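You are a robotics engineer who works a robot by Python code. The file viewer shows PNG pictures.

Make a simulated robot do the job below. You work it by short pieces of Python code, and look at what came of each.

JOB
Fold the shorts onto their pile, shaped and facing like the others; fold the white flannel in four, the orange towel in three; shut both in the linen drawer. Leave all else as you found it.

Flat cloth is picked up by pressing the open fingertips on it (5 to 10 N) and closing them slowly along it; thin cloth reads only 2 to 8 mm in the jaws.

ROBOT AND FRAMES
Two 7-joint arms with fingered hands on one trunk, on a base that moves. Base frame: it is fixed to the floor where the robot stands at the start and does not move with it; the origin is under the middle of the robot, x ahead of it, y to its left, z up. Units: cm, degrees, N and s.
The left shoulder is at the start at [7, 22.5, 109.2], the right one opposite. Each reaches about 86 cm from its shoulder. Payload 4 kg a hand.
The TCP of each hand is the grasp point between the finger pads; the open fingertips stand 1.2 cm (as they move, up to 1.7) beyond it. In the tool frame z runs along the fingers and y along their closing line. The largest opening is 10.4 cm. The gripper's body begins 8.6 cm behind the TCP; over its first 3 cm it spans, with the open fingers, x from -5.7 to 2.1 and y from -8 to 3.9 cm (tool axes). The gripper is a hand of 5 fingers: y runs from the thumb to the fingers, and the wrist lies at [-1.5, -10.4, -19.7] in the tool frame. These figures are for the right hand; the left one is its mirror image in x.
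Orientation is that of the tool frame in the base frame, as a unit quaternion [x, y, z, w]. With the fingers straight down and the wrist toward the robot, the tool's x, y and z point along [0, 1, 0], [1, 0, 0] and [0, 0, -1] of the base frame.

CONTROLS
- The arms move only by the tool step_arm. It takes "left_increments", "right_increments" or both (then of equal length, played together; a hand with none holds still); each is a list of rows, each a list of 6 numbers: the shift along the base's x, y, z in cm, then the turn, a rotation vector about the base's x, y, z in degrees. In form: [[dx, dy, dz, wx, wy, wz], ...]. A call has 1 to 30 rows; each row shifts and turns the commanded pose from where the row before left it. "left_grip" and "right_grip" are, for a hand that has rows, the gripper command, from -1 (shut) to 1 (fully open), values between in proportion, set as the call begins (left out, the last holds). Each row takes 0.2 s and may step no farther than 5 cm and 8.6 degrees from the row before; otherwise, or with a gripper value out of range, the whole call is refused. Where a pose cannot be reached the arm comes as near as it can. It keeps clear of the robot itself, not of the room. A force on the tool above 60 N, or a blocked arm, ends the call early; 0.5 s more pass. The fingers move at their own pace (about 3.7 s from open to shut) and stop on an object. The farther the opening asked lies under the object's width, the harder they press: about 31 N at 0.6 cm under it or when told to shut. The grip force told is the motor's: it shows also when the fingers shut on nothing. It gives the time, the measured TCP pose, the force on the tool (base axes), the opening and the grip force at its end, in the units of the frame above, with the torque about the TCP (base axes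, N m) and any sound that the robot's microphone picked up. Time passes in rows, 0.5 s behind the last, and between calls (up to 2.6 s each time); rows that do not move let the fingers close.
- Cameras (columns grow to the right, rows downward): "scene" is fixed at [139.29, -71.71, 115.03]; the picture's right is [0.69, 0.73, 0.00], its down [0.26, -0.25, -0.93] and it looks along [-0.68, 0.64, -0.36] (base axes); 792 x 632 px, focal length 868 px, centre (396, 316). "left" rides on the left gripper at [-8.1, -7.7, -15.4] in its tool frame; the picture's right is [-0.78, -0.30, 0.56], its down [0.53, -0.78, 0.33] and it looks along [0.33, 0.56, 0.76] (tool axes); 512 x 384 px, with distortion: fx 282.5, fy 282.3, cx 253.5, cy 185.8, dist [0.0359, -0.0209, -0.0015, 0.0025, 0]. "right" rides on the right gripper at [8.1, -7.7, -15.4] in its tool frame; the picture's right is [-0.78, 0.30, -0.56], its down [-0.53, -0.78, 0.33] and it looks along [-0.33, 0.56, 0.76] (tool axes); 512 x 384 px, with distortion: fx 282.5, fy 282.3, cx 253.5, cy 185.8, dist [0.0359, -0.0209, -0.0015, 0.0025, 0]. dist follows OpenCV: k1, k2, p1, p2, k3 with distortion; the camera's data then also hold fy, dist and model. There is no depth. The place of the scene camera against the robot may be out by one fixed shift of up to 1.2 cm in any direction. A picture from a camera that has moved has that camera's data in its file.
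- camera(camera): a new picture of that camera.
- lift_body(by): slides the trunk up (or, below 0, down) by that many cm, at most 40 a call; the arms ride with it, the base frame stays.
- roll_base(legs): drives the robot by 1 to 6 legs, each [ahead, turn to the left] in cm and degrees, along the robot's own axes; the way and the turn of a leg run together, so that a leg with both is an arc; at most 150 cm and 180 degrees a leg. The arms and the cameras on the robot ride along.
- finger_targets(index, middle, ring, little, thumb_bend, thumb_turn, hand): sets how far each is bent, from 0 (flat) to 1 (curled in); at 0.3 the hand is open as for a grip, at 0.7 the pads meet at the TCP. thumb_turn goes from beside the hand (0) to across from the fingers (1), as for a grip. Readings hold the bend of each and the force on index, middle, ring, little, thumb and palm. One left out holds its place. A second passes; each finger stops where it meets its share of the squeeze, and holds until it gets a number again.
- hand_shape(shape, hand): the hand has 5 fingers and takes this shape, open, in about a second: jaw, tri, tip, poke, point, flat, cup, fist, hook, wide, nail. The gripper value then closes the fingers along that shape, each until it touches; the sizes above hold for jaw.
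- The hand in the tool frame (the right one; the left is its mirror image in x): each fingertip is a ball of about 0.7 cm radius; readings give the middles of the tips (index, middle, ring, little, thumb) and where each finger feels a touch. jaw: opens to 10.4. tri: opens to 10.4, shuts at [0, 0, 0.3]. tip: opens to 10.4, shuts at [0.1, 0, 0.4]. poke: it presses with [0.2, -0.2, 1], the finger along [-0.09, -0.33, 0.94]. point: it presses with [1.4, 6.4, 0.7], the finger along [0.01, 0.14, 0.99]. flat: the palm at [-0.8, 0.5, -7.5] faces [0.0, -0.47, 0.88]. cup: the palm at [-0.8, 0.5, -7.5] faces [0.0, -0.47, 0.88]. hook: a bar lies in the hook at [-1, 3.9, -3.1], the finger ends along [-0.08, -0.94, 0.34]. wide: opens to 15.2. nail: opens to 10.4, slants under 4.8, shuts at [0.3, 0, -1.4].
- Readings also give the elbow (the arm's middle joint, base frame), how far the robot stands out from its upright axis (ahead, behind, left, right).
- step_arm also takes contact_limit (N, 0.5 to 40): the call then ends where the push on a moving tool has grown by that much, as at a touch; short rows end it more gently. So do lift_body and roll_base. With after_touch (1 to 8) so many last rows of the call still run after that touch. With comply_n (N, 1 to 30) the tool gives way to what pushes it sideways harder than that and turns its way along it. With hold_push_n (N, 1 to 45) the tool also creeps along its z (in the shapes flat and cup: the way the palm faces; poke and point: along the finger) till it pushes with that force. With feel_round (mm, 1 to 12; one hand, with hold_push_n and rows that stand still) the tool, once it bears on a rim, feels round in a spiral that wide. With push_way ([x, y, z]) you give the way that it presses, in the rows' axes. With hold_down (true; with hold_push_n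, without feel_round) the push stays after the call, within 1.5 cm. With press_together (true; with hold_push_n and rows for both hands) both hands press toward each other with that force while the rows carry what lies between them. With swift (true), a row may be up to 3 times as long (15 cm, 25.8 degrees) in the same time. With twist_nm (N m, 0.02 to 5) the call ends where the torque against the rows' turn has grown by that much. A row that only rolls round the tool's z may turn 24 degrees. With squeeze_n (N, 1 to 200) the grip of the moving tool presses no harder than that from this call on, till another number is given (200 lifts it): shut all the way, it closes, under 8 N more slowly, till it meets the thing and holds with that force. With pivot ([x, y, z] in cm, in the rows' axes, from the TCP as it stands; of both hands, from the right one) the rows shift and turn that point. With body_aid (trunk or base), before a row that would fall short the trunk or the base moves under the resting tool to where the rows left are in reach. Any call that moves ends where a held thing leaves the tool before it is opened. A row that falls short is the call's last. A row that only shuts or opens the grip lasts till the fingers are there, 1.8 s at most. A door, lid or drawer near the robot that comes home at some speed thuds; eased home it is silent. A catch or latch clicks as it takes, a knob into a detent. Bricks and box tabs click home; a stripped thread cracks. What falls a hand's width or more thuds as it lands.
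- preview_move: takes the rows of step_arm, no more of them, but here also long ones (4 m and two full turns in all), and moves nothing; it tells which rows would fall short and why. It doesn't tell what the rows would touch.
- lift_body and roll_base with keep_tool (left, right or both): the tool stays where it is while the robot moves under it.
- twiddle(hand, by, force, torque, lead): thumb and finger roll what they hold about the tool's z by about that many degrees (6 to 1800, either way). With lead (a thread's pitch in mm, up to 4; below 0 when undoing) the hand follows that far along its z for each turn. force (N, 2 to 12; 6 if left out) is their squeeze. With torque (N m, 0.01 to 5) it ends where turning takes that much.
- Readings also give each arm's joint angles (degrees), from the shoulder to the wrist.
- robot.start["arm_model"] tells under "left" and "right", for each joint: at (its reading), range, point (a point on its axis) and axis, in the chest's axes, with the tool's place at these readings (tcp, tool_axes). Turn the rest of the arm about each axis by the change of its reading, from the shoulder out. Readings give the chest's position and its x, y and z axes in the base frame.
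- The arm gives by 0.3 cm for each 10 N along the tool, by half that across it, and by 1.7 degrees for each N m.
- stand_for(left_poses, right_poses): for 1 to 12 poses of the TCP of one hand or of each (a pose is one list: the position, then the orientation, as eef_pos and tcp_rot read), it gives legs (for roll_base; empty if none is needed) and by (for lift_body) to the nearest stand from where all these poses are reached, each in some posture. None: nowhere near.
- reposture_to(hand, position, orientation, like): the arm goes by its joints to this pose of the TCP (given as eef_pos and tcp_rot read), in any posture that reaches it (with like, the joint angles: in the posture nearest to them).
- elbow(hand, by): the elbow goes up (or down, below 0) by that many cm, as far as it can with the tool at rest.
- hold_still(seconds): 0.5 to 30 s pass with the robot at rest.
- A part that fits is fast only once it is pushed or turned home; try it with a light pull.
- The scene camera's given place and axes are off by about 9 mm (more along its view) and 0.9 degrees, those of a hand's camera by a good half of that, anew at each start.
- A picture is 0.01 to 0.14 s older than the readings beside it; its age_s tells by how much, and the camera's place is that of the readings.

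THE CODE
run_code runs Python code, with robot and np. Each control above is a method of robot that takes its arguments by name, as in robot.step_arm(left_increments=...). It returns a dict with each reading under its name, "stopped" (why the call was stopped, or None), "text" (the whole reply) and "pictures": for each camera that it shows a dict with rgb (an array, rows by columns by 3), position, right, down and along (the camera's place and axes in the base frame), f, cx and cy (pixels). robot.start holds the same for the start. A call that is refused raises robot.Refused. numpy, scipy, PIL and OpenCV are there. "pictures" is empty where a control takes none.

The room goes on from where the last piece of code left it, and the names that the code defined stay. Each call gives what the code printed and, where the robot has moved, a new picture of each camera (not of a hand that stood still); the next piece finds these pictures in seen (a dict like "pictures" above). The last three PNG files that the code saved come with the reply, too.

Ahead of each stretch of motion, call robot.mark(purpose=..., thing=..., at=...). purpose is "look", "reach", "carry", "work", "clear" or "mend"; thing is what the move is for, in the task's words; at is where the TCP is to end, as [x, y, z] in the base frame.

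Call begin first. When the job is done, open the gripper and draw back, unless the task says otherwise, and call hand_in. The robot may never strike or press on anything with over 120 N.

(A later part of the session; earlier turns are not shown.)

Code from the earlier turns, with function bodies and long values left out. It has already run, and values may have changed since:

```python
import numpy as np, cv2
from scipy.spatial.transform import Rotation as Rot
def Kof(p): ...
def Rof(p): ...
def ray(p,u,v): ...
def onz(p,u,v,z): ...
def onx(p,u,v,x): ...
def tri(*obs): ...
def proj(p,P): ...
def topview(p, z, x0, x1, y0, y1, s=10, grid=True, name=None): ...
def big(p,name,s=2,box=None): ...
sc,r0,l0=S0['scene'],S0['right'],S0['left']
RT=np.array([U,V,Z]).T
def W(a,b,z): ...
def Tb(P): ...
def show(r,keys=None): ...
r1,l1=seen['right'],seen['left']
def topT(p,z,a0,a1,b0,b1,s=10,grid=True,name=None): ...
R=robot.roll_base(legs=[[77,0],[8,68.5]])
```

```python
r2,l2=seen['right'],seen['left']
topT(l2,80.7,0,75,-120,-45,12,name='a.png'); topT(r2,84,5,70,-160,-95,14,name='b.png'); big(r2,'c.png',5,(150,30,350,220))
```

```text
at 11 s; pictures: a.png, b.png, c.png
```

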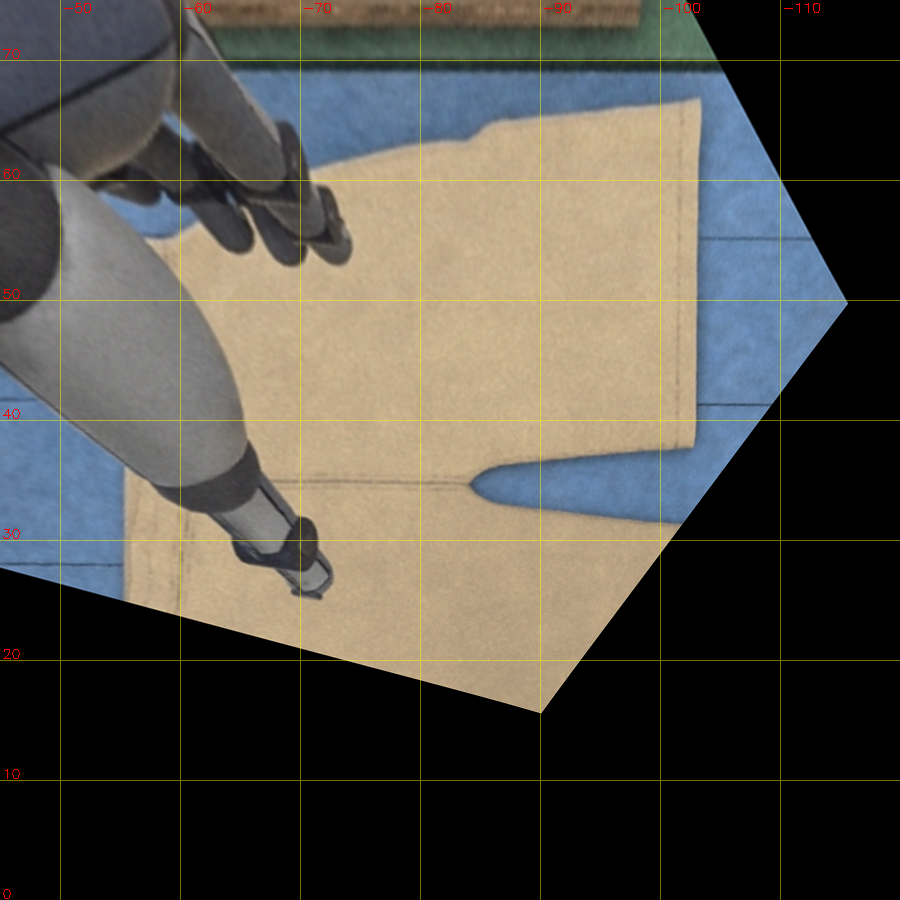

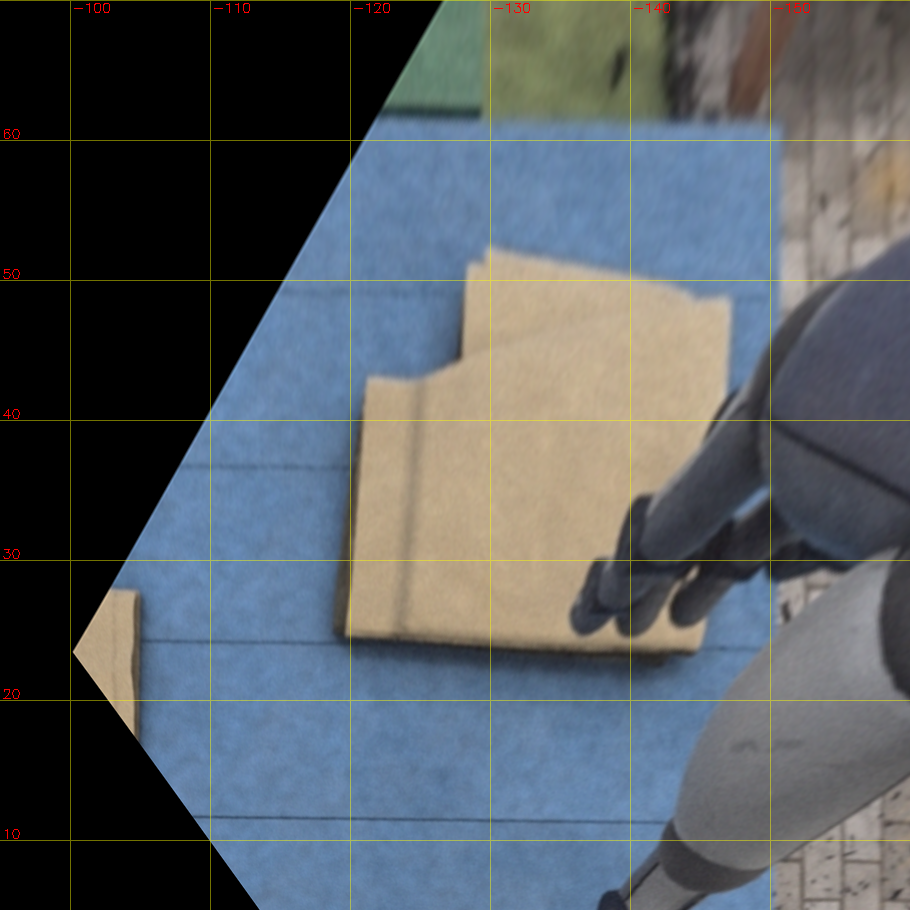

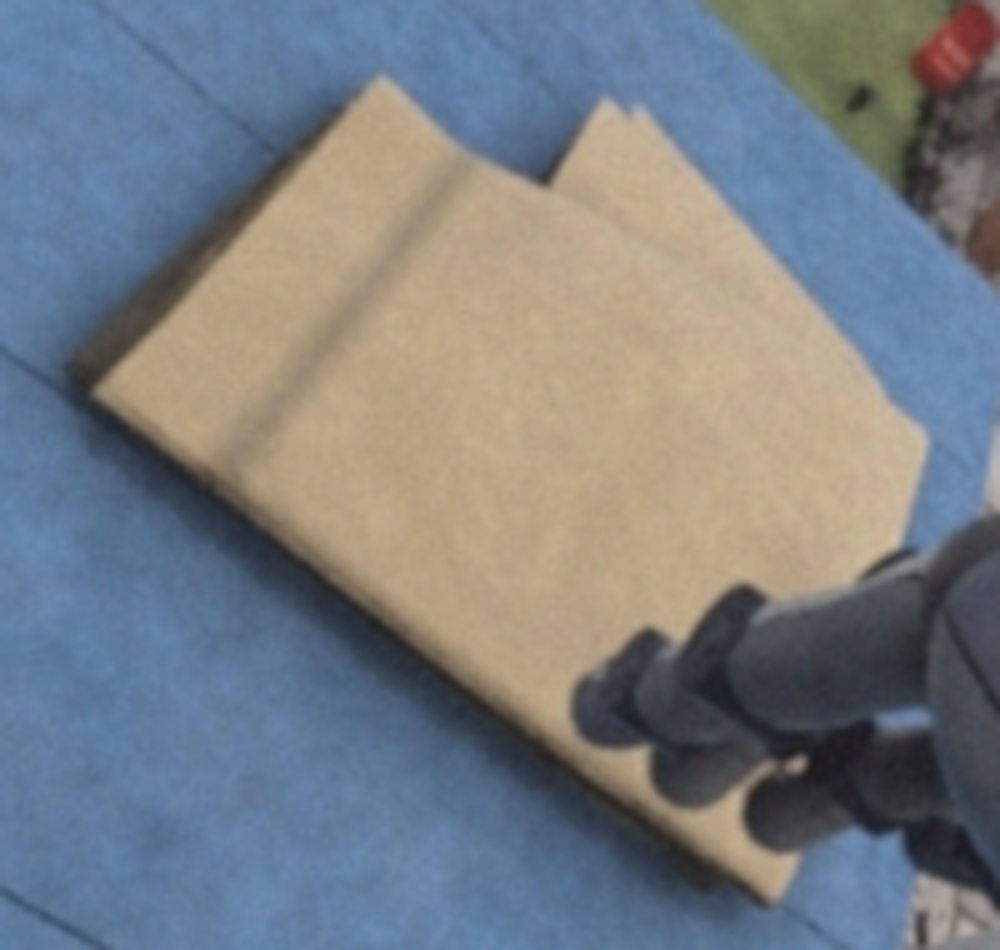

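```python
for n,a,b in [('waist near',(113,108.4),(168.6,108.4)),('waist far',(84,122.6),(226.6,45)),('hem',(76.6,114),(271.4,49.4)),('fold near',(129,45.6),(305,211))]:
    x,e=tri((l1,*a),(r2,*b)); print(n,Tb(x),e)
x,e=tri((r0,367,86),(l2,186,207)); print('waist far corner',Tb(x),e)
x,e=tri((r0,462,184),(l2,354,15)); print('hem far corner',Tb(x),e)
# table plank lines -> table height
for z in [79.5,80,80.5]:
    print(z,Tb(onz(r2,0,298,z)),Tb(onz(r2,220,382,z)),Tb(onz(r2,353,93,z)),Tb(onz(l2,356,0,z)),Tb(onz(r2,0,123,z)),Tb(onz(r2,272,278,z)))
# trunk
for x in [0,3,6,9,12,15]: print(x,onx(sc,103,200,x),onx(sc,163,200,x),onx(sc,150,146,x),onx(sc,128,20,x),onx(sc,205,88,x))
```

```text
waist near [  26.04 -119.72   82.14] [0.08, 0.08]
waist far [  44.66 -121.59   82.35] [0.44, 0.44]
hem [  53.42 -129.11   82.23] [0.39, 0.39]
fold near [  24.93 -146.36   82.2 ] [0.05, 0.05]
waist far corner [ 56.11 -57.06  79.58] [0.69, 0.69]
hem far corner [  63.03 -103.32   82.  ] [1.43, 1.43]
79.5 [  -1.04 -117.4    79.5 ] [  -1.37 -141.78   79.5 ] [  69.62 -155.18   79.5 ] [  70.69 -105.62   79.5 ] [  13.41 -107.02   79.5 ] [  12.86 -145.2    79.5 ]
80 [  -1.03 -117.45   80.  ] [  -1.36 -141.49   80.  ] [  68.64 -154.7    80.  ] [  70.05 -105.43   80.  ] [  13.21 -107.22   80.  ] [  12.67 -144.87   80.  ]
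80.5 [  -1.03 -117.51   80.5 ] [  -1.35 -141.2    80.5 ] [  67.65 -154.23   80.5 ] [  69.41 -105.23   80.5 ] [  13.01 -107.42   80.5 ] [  12.48 -144.53   80.5 ]
0 [ 0.   -8.74 79.69] [ 0.    2.4  77.82] [ 0.    0.95 87.63] [  0.    -0.66 108.41] [ 0.   12.77 96.49]
3 [  3.   -10.09  80.45] [ 3.    0.8  78.62] [ 3.   -0.61 88.22] [  3.    -2.19 108.55] [ 3.   10.95 96.89]
6 [  6.   -11.45  81.21] [ 6.   -0.79 79.42] [ 6.   -2.18 88.81] [  6.    -3.72 108.7 ] [ 6.    9.13 97.29]
9 [  9.   -12.81  81.97] [ 9.   -2.39 80.22] [ 9.   -3.74 89.4 ] [  9.    -5.25 108.84] [ 9.    7.31 97.69]
12 [ 12.   -14.16  82.73] [12.   -3.99 81.02] [12.   -5.31 89.99] [ 12.    -6.78 108.98] [12.    5.49 98.09]
15 [ 15.   -15.52  83.49] [15.   -5.58 81.82] [15.   -6.87 90.58] [ 15.    -8.31 109.12] [15.    3.68 98.49]
at 11 s; pictures: none, as the robot has not moved
```

```python
from scipy.optimize import least_squares
AM=robot.start['arm_model']
def fk(h,q,pts=False):
    m=AM[h]; Rm=np.eye(3); t=np.zeros(3); P=[]
    for i in range(7):
        ax=np.array(m['axis'][i]);ax=ax/np.linalg.norm(ax); p=np.array(m['point'][i])
        P.append(Rm@p+t)
        Ri=Rot.from_rotvec(ax*np.radians(q[i]-m['at'][i])).as_matrix()
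        t=Rm@(p-Ri@p)+t; Rm=Rm@Ri
    pos=Rm@np.array(m['tcp'])+t; Rt=Rm@np.array(m['tool_axes']).T
    return (pos,Rt,P) if pts else (pos,Rt)
def ik(h,pos,Rt,q0,margin=4):
    rg=np.array(AM[h]['range']); lo=rg[:,0]+margin; hi=rg[:,1]-margin; q0=np.clip(q0,lo+.01,hi-.01)
    def f(q):
        p,Rr=fk(h,q); return np.r_[p-pos,30*Rot.from_matrix(Rr@Rt.T).as_rotvec(),0.002*(q-q0)]
    s=least_squares(f,q0,bounds=(lo,hi),max_nfev=60); return s.x,float(np.linalg.norm(s.fun[:6]))
R0=np.array([[0,1,0],[1,0,0],[0,0,-1.]]).T
def ori(yaw=0,pitch=0,roll=0):
    # in table axes. yaw: where the fingers side (tool y) faces; pitch>0: tool z leans toward tool y; roll: lean about the closing line
    return Rot.from_euler('z',yaw,degrees=True).as_matrix()@Rot.from_euler('y',-pitch,degrees=True).as_matrix()@Rot.from_euler('x',roll,degrees=True).as_matrix()@R0
def ikT(h,p,Rt,base,q0):
    a,b,hd,cz=base; Rb=Rot.from_euler('z',hd,degrees=True).as_matrix()
    return ik(h,Rb.T@(np.array(p,float)-np.array([a,b,cz])),Rb.T@Rt,np.array(q0,float))
def best(h,p,Rt,base,n=6):
    rs=np.random.RandomState(0); out=[]
    for i in range(n):
        q0=np.array([60,50,-40,90,60,-50,40.])+(rs.randn(7)*40 if i else 0)
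        out.append(ikT(h,p,Rt,base,q0))
        if out[-1][1]<0.05: break
    return min(out,key=lambda x:x[1])
for A in [-33,-25,-18,-12]:
  for cz in [109,120]:
    base=(A,-85.7,-0.8,cz); print(base)
    for h,p in [('left',(16,-58,81)),('right',(5,-100,81)),('left',(53,-58,82)),('right',(64,-100,82))]:
        q,e=best(h,p,ori(0),base); print('   ',h,p,round(e,2),q.round())
```

```text
(-33, -85.7, -0.8, 109)
    left (16, -58, 81) 0.0 [ 42.  68. -52. 125.  43. -71.  56.]
    right (5, -100, 81) 2.0 [  18.   25.  -36.  140.   10. -111.   45.]
    left (53, -58, 82) 4.15 [ 82.   9. -63.   7.  65. -44.  -2.]
    right (64, -100, 82) 14.26 [ 82.  -2. -75.   7.  63. -35.  15.]
(-33, -85.7, -0.8, 120)
    left (16, -58, 81) 0.0 [ 29.  62. -55. 116.  27. -60.  59.]
    right (5, -100, 81) 0.0 [ 24.  45. -65. 133.   6. -86.  72.]
    left (53, -58, 82) 6.08 [ 72.   9. -67.   7.  69. -33.  -2.]
    right (64, -100, 82) 16.24 [ 74.  -2. -75.   7.  59. -28.  18.]
(-25, -85.7, -0.8, 109)
    left (16, -58, 81) 0.09 [ -1.  33.   4. 140.  28. -98.  23.]
    right (5, -100, 81) 8.03 [  48.   36.  -75.  140.   26. -111.   83.]
    left (53, -58, 82) 0.0 [ 72.  25. -56.  43.  51. -58.  15.]
    right (64, -100, 82) 7.27 [ 82.  -3. -67.   7.  58. -41.  13.]
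(-25, -85.7, -0.8, 120)
    left (16, -58, 81) 0.0 [ 21.  72. -57. 129.  18. -59.  71.]
    right (5, -100, 81) 1.52 [-21.  21. -31. 140. -16. -81.  35.]
    left (53, -58, 82) 0.01 [ 66.  17. -55.  25.  52. -43.   7.]
    right (64, -100, 82) 9.23 [ 73.  -3. -69.   7.  55. -32.  17.]
(-18, -85.7, -0.8, 109)
    left (16, -58, 81) 5.49 [ -7.  86. -14. 140.  43. -59.  62.]
    right (5, -100, 81) 12.02 [  82.    7. -120.  140.   47. -111.  139.]
    left (53, -58, 82) 0.0 [ 64.  38. -57.  72.  48. -65.  29.]
    right (64, -100, 82) 1.29 [ 82.  -3. -75.   7.  65. -47.  13.]
(-18, -85.7, -0.8, 120)
    left (16, -58, 81) 0.0 [ 17.  80. -66. 139.   5. -59.  84.]
    right (5, -100, 81) 4.3 [  47.   38. -122.  140.  -12. -103.  112.]
    left (53, -58, 82) 0.0 [ 56.  34. -59.  63.  44. -52.  29.]
    right (64, -100, 82) 3.21 [ 72.  -3. -68.   7.  55. -36.  16.]
(-12, -85.7, -0.8, 109)
    left (16, -58, 81) 9.54 [-13. 114. -32. 140.  17. -27.  97.]
    right (5, -100, 81) 12.71 [ -19.   18.  -87.  140.  -71. -111.   55.]
    left (53, -58, 82) 0.0 [ 58.  47. -55.  89.  47. -69.  37.]
    right (64, -100, 82) 0.0 [ 72.  14. -62.  50.  42. -63.  33.]
(-12, -85.7, -0.8, 120)
    left (16, -58, 81) 2.72 [-46.  65.  -7. 140.   1. -52.  65.]
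    right (5, -100, 81) 4.84 [  27.   38. -122.  140.  -33. -111.  106.]
    left (53, -58, 82) 0.0 [ 49.  43. -57.  81.  40. -56.  38.]
    right (64, -100, 82) 0.0 [ 65.   9. -63.  37.  39. -49.  31.]
at 11 s; pictures: none, as the robot has not moved
```

```python
from scipy.spatial.transform import Slerp
from scipy.interpolate import PchipInterpolator,CubicSpline
def cur(h):
    return Tb(R[h+'_eef_pos']), RT.T@Rot.from_quat(R[h+'_tcp_rot']).as_matrix()
def basenow():
    x,y,hd=R['robot x, y, heading']; c=Tb(R['chest position']); ax=np.array(R['chest axes'][0])@RT
    return (c[0],c[1],np.degrees(np.arctan2(ax[1],ax[0])),c[2])
def G(w): return float(np.clip(w/5.2-1,-1,1))
def plan(paths,v=4.0,w=7.5,ease=True,n=None,start=None):
    # paths: {hand:[(pos,R or None),...]} same number of waypoints per hand; table frame
    K=len(next(iter(paths.values()))); D={}
    for h,wp in paths.items():
        p,Rm=start[h] if start else cur(h); P=[p];Q=[Rm]
        for a,b in wp:
            P.append(np.array(a,float) if a is not None else P[-1]); Q.append(b if b is not None else Q[-1])
        D[h]=(np.array(P),Rot.from_matrix(np.array(Q)))
    seg=np.full(K,1e-3)
    for P,Q in D.values():
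        seg=np.maximum(seg,np.linalg.norm(np.diff(P,axis=0),axis=1)/v); seg=np.maximum(seg,np.degrees((Q[1:]*Q[:-1].inv()).magnitude())/w)
    s=np.r_[0,np.cumsum(seg)]; N=n or max(1,int(np.ceil(s[-1]+(1.5 if ease else 0))))
    while True:
        wt=np.ones(N)
        if ease and N>=4: wt[0]=wt[-1]=.45; wt[1]=wt[-2]=.8
        t=np.r_[0,np.cumsum(wt)]/wt.sum()*s[-1]; t=np.minimum(t,s[-1]); out={}; ok=True
        for h,(P,Q) in D.items():
            p=PchipInterpolator(s,P)(t); q=Slerp(s,Q)(t)
            dp=np.diff(p,axis=0)@RT.T; dr=np.degrees((q[1:]*q[:-1].inv()).as_rotvec())@RT.T
            ok&=np.linalg.norm(dp,axis=1).max()<4.9 and np.linalg.norm(dr,axis=1).max()<8.4
            out[h]=np.c_[dp,dr]
        if ok: return out
        N+=1
def prev(paths,**k):
    rows=plan(paths,**k); r=robot.preview_move(**{h+'_increments':x[:30].tolist() for h,x in rows.items()}); print(len(next(iter(rows.values()))),'rows:',r['text'][:900]); return r
def go(paths,v=4.0,w=7.5,ease=True,n=None,grip=None,quiet=False,**kw):
    global R
    rows=plan(paths,v,w,ease,n); N=len(next(iter(rows.values())))
    for i in range(0,N,30):
        a={h+'_increments':x[i:i+30].tolist() for h,x in rows.items()}
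        if grip and i==0: a.update({h+'_grip':G(g) for h,g in grip.items()})
        R=robot.step_arm(**a,**kw)
        if R['stopped']: break
    if not quiet: show(R)
    return R
def tips(h):
    p,Rm=cur(h); return p+np.array(R[h+'_fingertips'])@Rm.T
def mark(purpose,thing,at): robot.mark(purpose=purpose,thing=thing,at=W(*at).tolist())
P={'left':[((17.5,-58.5,90),ori(-40))],'right':[((6,-100,90),ori(40))]}
r=prev(P)
if 'short' not in r['text'] or 'no row' in r['text'].lower() or 'all' in r['text'].lower(): pass
```

```text
10 rows: every row is in reach
left fingertips at the last pose, as now bent (base frame): [[75.9, -71.4, 89.7], [77.3, -70.4, 89.6], [78.7, -69.4, 90.0], [79.7, -68.3, 91.9], [69.1, -61.8, 89.8]]
right fingertips at the last pose, as now bent (base frame): [[57.7, -101.3, 89.8], [58.6, -102.8, 89.7], [59.4, -104.3, 90.1], [59.9, -105.7, 92.0], [47.7, -107.4, 89.9]]
at 11 s; pictures: scene
```

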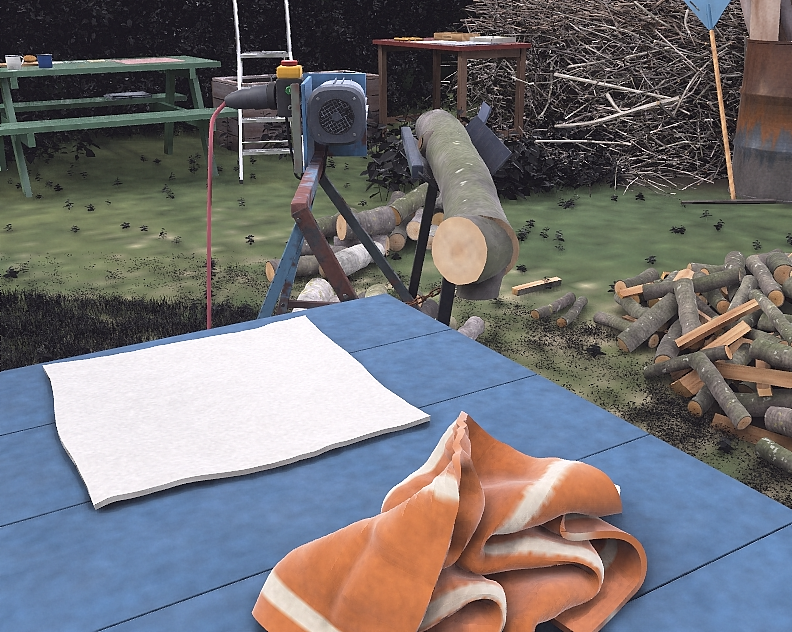

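```python
mark('reach','shorts',(17.5,-58.5,90))
go(P,grip={'left':4.6,'right':4.6})
print(R['left_fingertips'],R['right_fingertips'])
def snap(*names):
    return [robot.camera(camera=n)['pictures'][n] for n in names]
l3,r3=snap('left','right')
topT(l3,80.4,-5,72,-115,-45,12,name='a.png'); topT(r3,80.4,-5,72,-115,-45,12,name='b.png')
```

```text
stopped: None t 13.6
left T [ 17.56 -58.49  89.95] F [ 1.3  -0.85 -0.8 ] w 4.62 gf 0.0 ff [0.1, 0.1, 0.0, 0.0, 0.0, 0.1] q [58.5, 70.0, -51.6, 113.2, 83.8, -64.5, -0.4] elb [-14.29 -32.8  103.5 ]
right T [  6.02 -99.88  90.07] F [-1.29 -0.68  0.4 ] w 4.53 gf 0.0 ff [0.0, 0.0, 0.0, 0.0, 0.0, 0.0] q [-38.8, 131.6, 33.4, 140.3, 64.1, -31.3, 59.9] elb [ -11.35 -132.25  125.8 ]
base T [-33.47 -85.73] hd -0.8000000000000007 chest z 109.14 out [58.0, 27.0, 61.0, 54.0]
[[-0.56, 2.94, 0.41], [1.11, 2.93, 0.41], [2.69, 3.13, 0.0], [4.19, 3.32, -1.21], [0.01, -3.11, 0.31]] [[0.58, 2.96, 0.34], [-1.03, 3.05, 0.4], [-2.74, 2.97, -0.02], [-4.26, 3.33, -1.2], [0.02, -3.12, 0.26]]
at 14 s; pictures: scene, right, left, a.png, b.png
```

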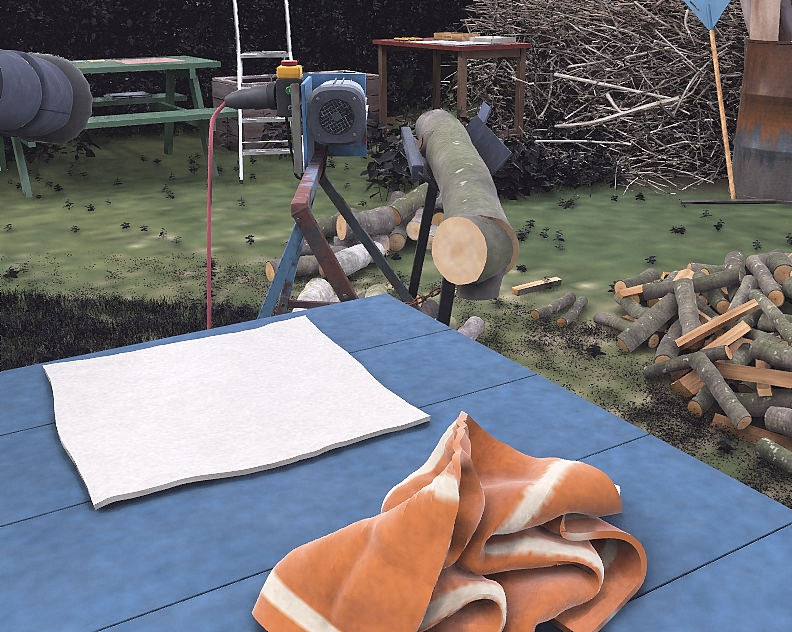

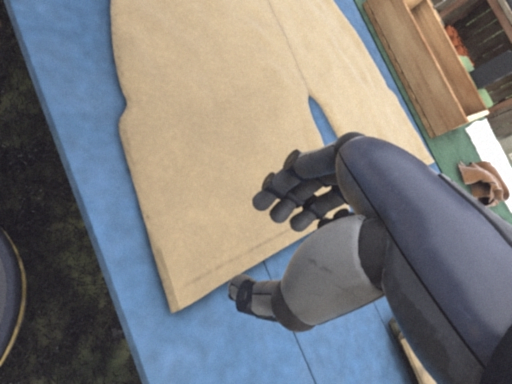

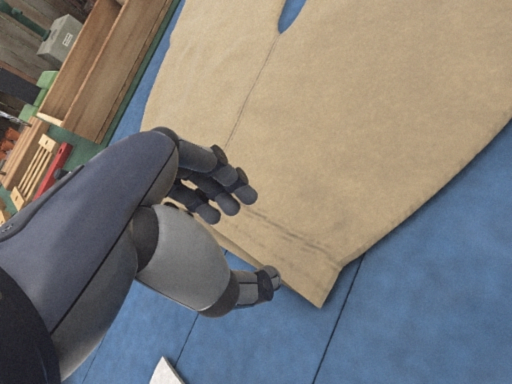

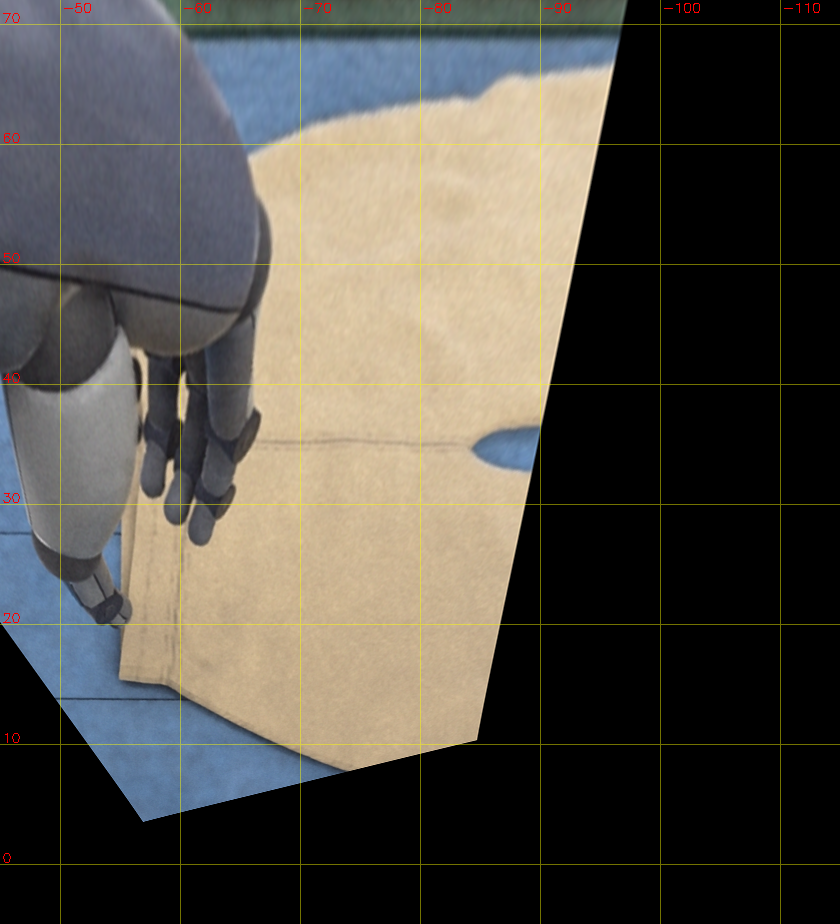

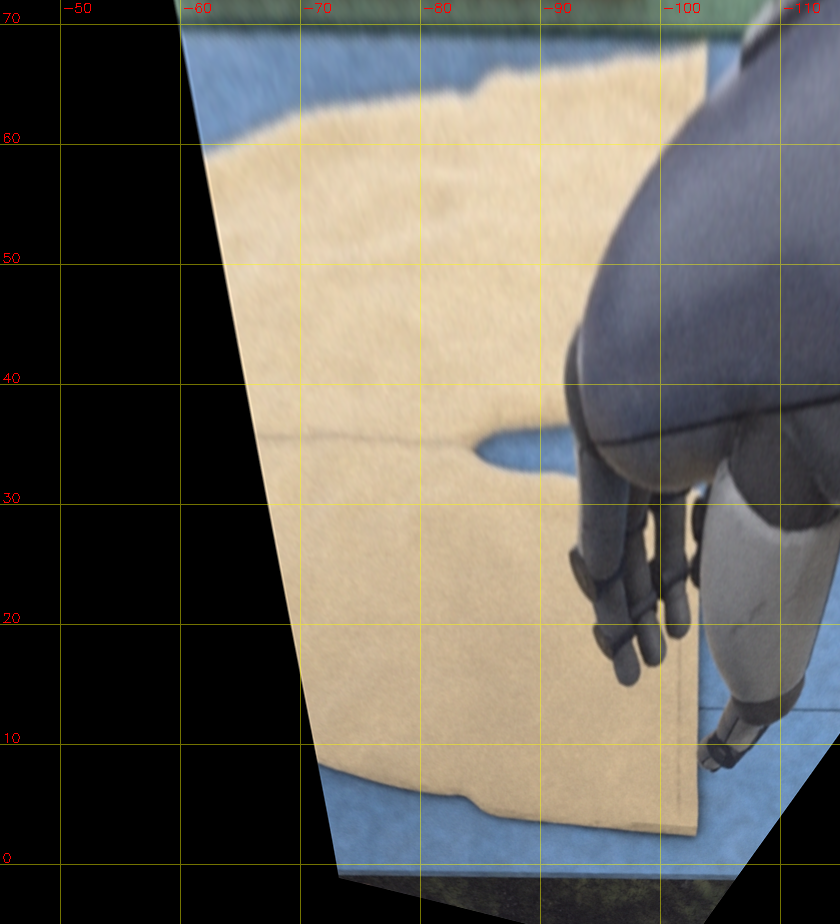

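```python
big(l3,'a.png',4,(170,170,400,330))
mark('reach','shorts',(18.7,-58,81.3))
go({'left':[((18.7,-58.0,82.2),ori(-40))],'right':[((6.0,-100.0,82.2),ori(40))]},v=2.5)
def still(hs,n,grip=None,d=None,quiet=False,**kw):
    global R
    a={}
    for h in hs:
        row=np.zeros(6)
        if d and h in d: row[:3]=RT@np.array(d[h],float)/n
        a[h+'_increments']=[row.tolist()]*n
    if grip: a.update({h+'_grip':G(g) for h,g in grip.items()})
    R=robot.step_arm(**a,**kw)
    if not quiet: show(R)
    return R
BOTH=['left','right']
still(BOTH,6,hold_push_n=7); print(R['text'])
```

```text
stopped: None t 15.2
left T [ 18.71 -57.97  82.21] F [ 0.36 -0.23  0.5 ] w 4.62 gf 0.1 ff [0.0, 0.0, 0.0, 0.0, 0.1, 0.1] q [50.5, 68.0, -55.0, 108.3, 79.2, -55.3, -4.5] elb [-14.39 -33.32 101.3 ]
right T [   5.98 -100.07   82.17] F [ 0.12 -0.59  1.  ] w 4.53 gf 0.1 ff [0.0, 0.0, 0.1, 0.0, 0.1, 0.1] q [-59.2, 129.5, 36.5, 138.2, 38.7, -34.8, 71.4] elb [  -7.2 -133.   119.1]
base T [-33.48 -85.72] hd -0.8000000000000007 chest z 109.27 out [59.0, 27.0, 60.0, 55.0]
stopped: None t 16.8
left T [ 18.7  -58.07  81.45] F [0.58 0.63 5.2 ] w 4.6 gf 0.1 ff [0.1, 0.0, 0.0, 0.0, 0.0, 0.1] q [49.6, 67.7, -55.3, 108.0, 78.4, -54.1, -4.5] elb [-14.39 -33.32 101.  ]
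right T [   5.95 -100.02   81.32] F [-0.29 -0.57  4.8 ] w 4.55 gf 0.0 ff [0.1, 0.0, 0.0, 0.0, 0.0, 0.0] q [-61.7, 129.5, 37.2, 137.7, 36.3, -35.5, 72.4] elb [  -6.79 -133.02  118.3 ]
base T [-33.47 -85.73] hd -0.8000000000000007 chest z 109.27 out [59.0, 27.0, 60.0, 55.0]
time: 16.8
left_eef_pos: [74.02, -66.29, 81.45]
left_tcp_rot: [0.945, 0.326, -0.002, 0.002]
left_ft_force: [0.7, 0.5, 5.2]
left_mean force: [0.12, 0.02, 2.71]
left_torque: [-0.04, 0.12, -0.02]
left_gripper_width: 4.6
left_finger_force: 0.1
left_shape: jaw
left_bend: [0.53, 0.53, 0.52, 0.52, 0.51, 1.0]
left_finger forces: [0.1, 0.0, 0.0, 0.0, 0.0, 0.1]
left_fingertips: [[-0.56, 2.94, 0.41], [1.11, 2.93, 0.41], [2.69, 3.13, 0.0], [4.19, 3.32, -1.21], [0.01, -3.11, 0.31]]
left_joint angles: [49.6, 67.7, -55.3, 108.0, 78.4, -54.1, -4.5]
left_elbow: [46.8, -35.2, 101.0]
right_eef_pos: [52.83, -104.67, 81.32]
right_tcp_rot: [0.514, 0.858, 0.0, 0.001]
right_ft_force: [-0.4, -0.5, 4.8]
right_mean force: [0.08, -0.35, 1.96]
right_torque: [0.03, -0.04, 0.22]
right_gripper_width: 4.55
right_finger_force: 0.0
right_shape: jaw
right_bend: [0.52, 0.53, 0.52, 0.52, 0.53, 1.0]
right_finger forces: [0.1, 0.0, 0.0, 0.0, 0.0, 0.0]
right_fingertips: [[0.58, 2.96, 0.34], [-1.03, 3.05, 0.4], [-2.74, 2.97, -0.02], [-4.26, 3.33, -1.2], [0.02, -3.12, 0.26]]
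right_joint angles: [-61.7, 129.5, 37.2, 137.7, 36.3, -35.5, 72.4]
right_elbow: [33.5, -134.3, 118.3]
left joints allow a turn about the tool's z of: [170.0, -160.0]
right joints allow a turn about the tool's z of: [40.0, -30.0]
trunk travel left (down, up): [-58.7, 35.3]
robot x, y, heading: [17.24, -82.5, -12.8]
stands out: [59.0, 27.0, 60.0, 55.0]
chest position: [17.29, -82.37, 109.27]
chest axes: [[0.9759, -0.2182, 0.0006], [0.2182, 0.9759, 0.0001], [-0.0006, 0.0, 1.0]]
at 17 s; pictures: scene, right, left, a.png
```

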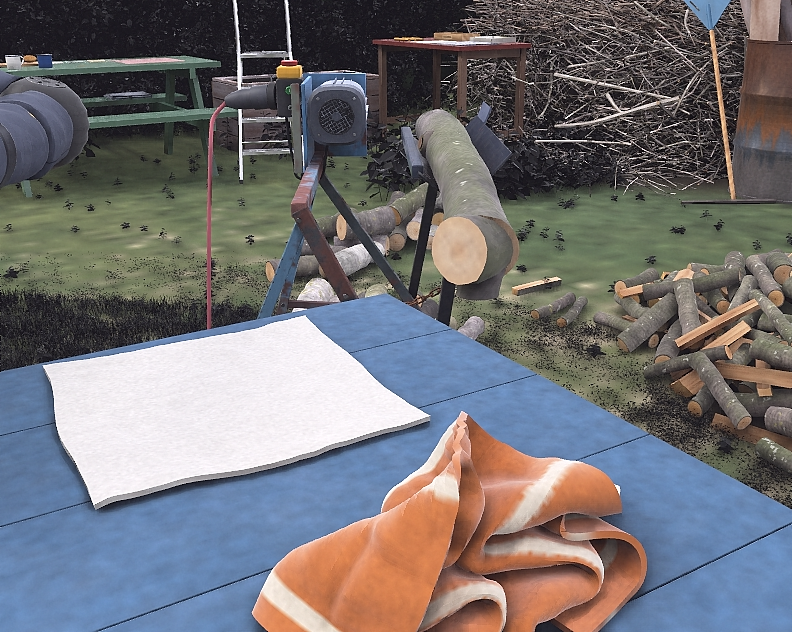

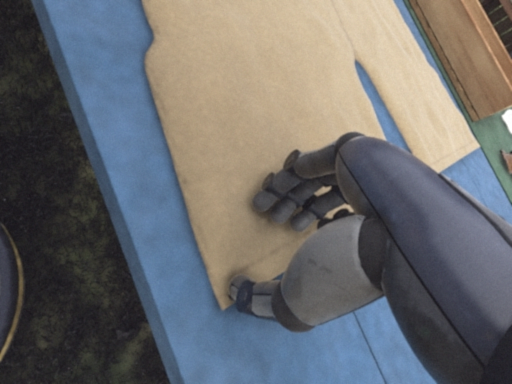

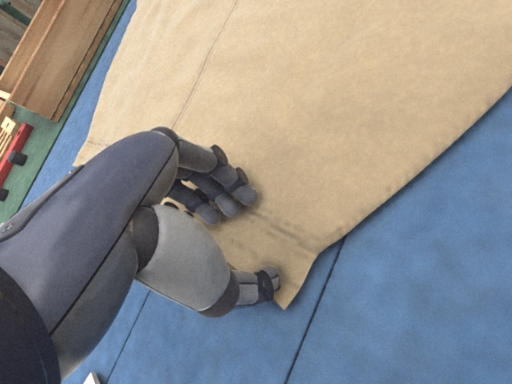

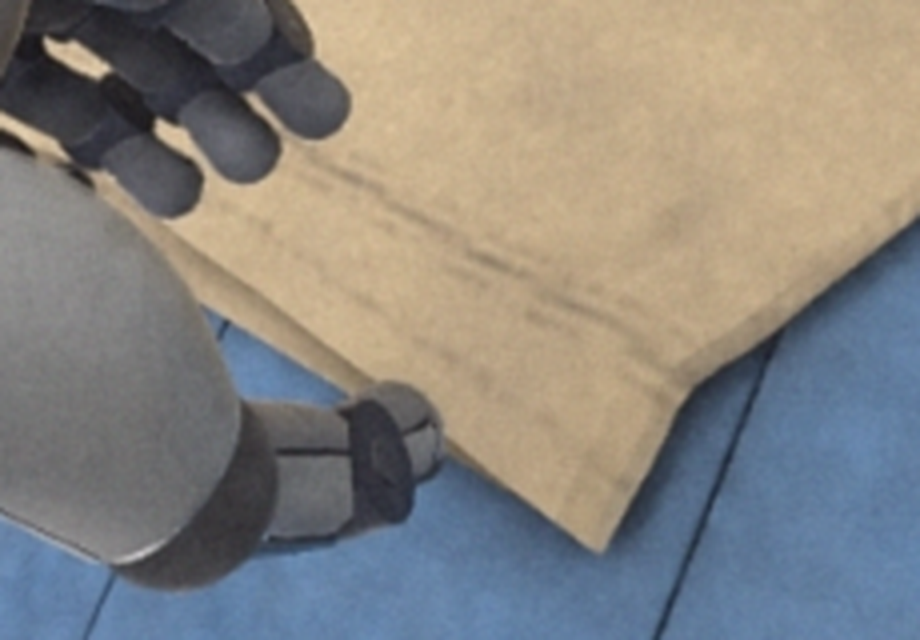

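```python
mark('work','shorts',(20.3,-59.3,81.4))
def ydir(h): 
    y=cur(h)[1][:,1].copy(); y[2]=0; return y/np.linalg.norm(y)
def pinch(hs,shift=None,push=7,n=8,extra=2):
    global R
    a={}
    for h in hs:
        s=shift[h] if isinstance(shift,dict) else (shift or 0)
        row=np.r_[RT@ydir(h)*s/n,0,0,0].tolist()
        a[h+'_increments']=[row]*n+[[0]*6]*extra; a[h+'_grip']=-1
    R=robot.step_arm(**a,hold_push_n=push); show(R)
pinch(BOTH,1.8)
print(R['left_fingertips'],R['right_fingertips'])
```

```text
stopped: None t 19.3
left T [ 20.14 -59.37  81.51] F [ 1.43 -1.43  6.5 ] w 0.0 gf 26.8 ff [0.1, 0.0, 0.0, 0.0, 0.1, 0.0] q [51.0, 64.1, -55.5, 105.7, 76.7, -55.6, -3.8] elb [-12.75 -34.3  100.2 ]
right T [  7.4  -98.89  81.41] F [ 1.07 -1.2   8.4 ] w 0.0 gf 31.2 ff [0.0, 0.0, 0.1, 0.0, 0.1, 0.0] q [-62.7, 132.9, 39.2, 135.0, 37.6, -35.0, 73.5] elb [  -5.34 -131.69  118.61]
base T [-33.47 -85.73] hd -0.8000000000000007 chest z 109.27 out [59.0, 27.0, 59.0, 54.0]
[[-0.57, 0.07, 0.4], [1.11, 0.49, 0.53], [2.78, 0.03, -0.05], [4.19, 0.24, -1.25], [0.04, -1.52, 0.38]] [[0.61, 0.4, 0.39], [-0.85, 0.47, 0.5], [-2.82, -0.01, 0.14], [-4.15, 0.2, -1.16], [-0.01, -1.05, 0.42]]
at 19 s; pictures: scene, right, left
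```

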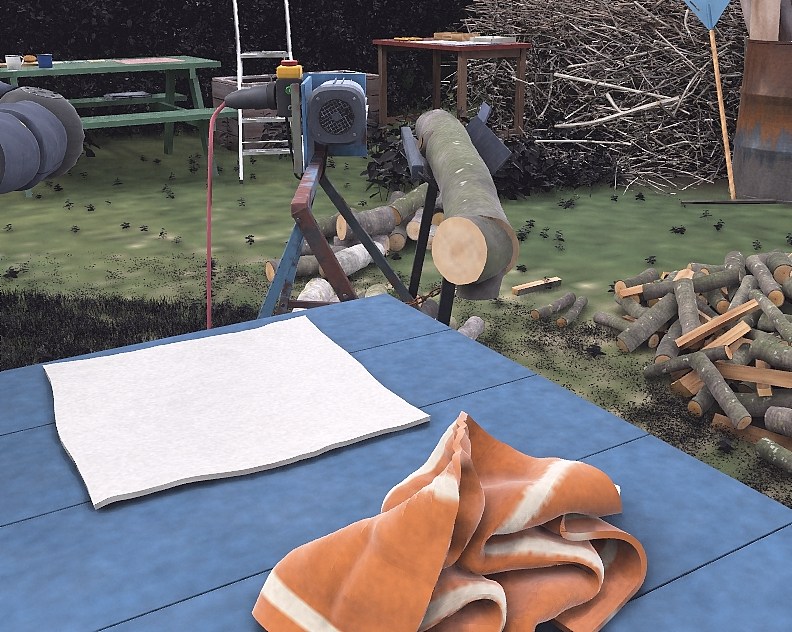

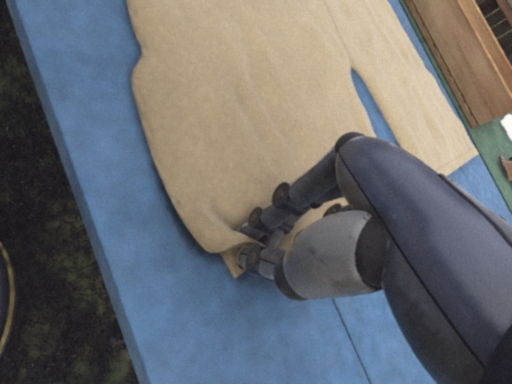

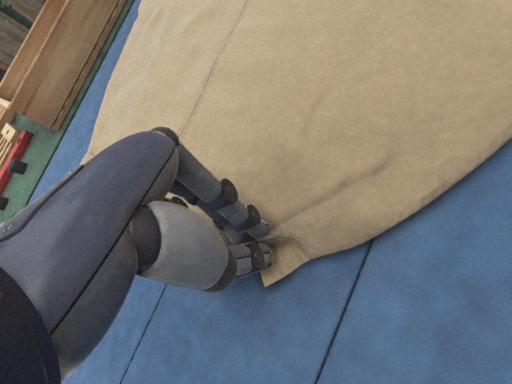

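```python
mark('work','shorts',(25,-59.5,90.5))
P={'left':[((21.3,-59.4,86),None),((25,-59.5,90.5),None)],'right':[((10,-98.8,90.5),None),((20,-98.6,101.5),None)]}
r=prev(P,v=2.5)
if 'every row is in reach' in r['text']: go(P,v=2.5)
```

```text
12 rows: every row is in reach
left fingertips at the last pose, as now bent (base frame): [[79.4, -69.2, 89.7], [81.0, -68.5, 89.6], [82.0, -67.0, 90.0], [83.3, -66.3, 91.2], [79.0, -67.5, 89.6]]
right fingertips at the last pose, as now bent (base frame): [[66.7, -105.4, 100.8], [67.6, -106.5, 100.7], [68.1, -108.6, 101.1], [69.0, -109.8, 102.4], [65.8, -106.7, 100.8]]
stopped: None t 22.8
left T [ 24.87 -59.3   89.97] F [-1.23 -0.47 -1.4 ] w 0.0 gf 31.0 ff [0.0, 0.0, 0.1, 0.1, 0.1, 0.0] q [63.3, 57.1, -52.3, 96.5, 81.6, -69.3, -6.5] elb [ -8.09 -36.48 101.7 ]
right T [ 19.91 -98.52 101.1 ] F [-0.8  -0.07  0.5 ] w 0.0 gf 30.8 ff [0.1, 0.0, 0.0, 0.0, 0.0, 0.0] q [-44.2, 139.2, 51.2, 107.2, 111.2, -40.7, 15.4] elb [  -7.8  -128.74  127.  ]
base T [-33.47 -85.73] hd -0.8000000000000007 chest z 109.2 out [64.0, 27.0, 57.0, 51.0]
at 23 s; pictures: scene, right, left
```

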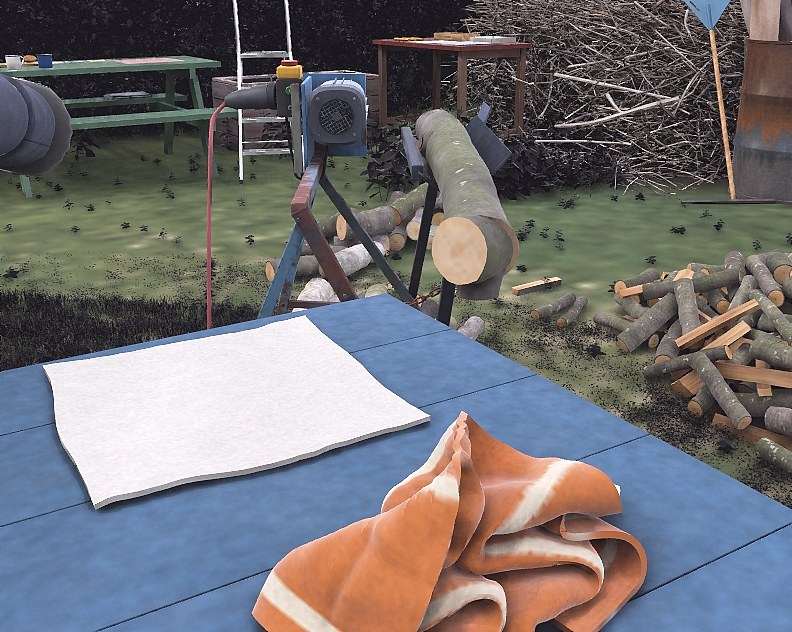

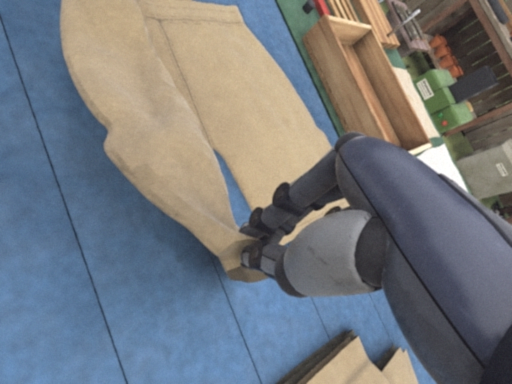

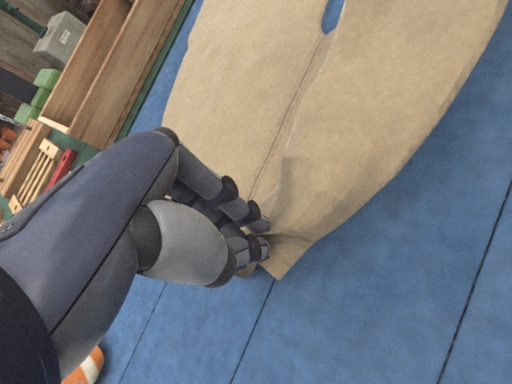

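```python
r4=seen['right']; topT(r4,80.6,15,72,-125,-45,12,name='a.png')
mark('work','shorts',(45,-59.5,90))
R=robot.roll_base(legs=[[20,0]]); show(R)
l5,r5=snap('left','right'); topT(r5,80.6,15,72,-125,-45,12,name='b.png'); topT(l5,80.6,15,72,-125,-45,12,name='c.png')
```

```text
stopped: None t 24.8
left T [ 44.77 -59.22  89.86] F [ 0.02 -0.1  -0.2 ] w 0.0 gf 31.4 ff [0.1, 0.1, 0.0, 0.0, 0.0, 0.0] q [63.4, 57.1, -52.3, 96.5, 81.5, -69.6, -6.5] elb [ 11.66 -36.58 101.7 ]
right T [ 39.99 -98.55 101.05] F [ 0.16 -0.27 -1.1 ] w 0.0 gf 31.4 ff [0.1, 0.0, 0.0, 0.0, 0.0, 0.1] q [-44.2, 139.2, 51.2, 107.2, 111.2, -40.7, 15.4] elb [  12.26 -128.87  127.  ]
base T [-13.74 -85.67] hd -0.5 chest z 109.2 out [64.0, 27.0, 57.0, 51.0]
at 25 s; pictures: scene, right, left, a.png, b.png, c.png
```

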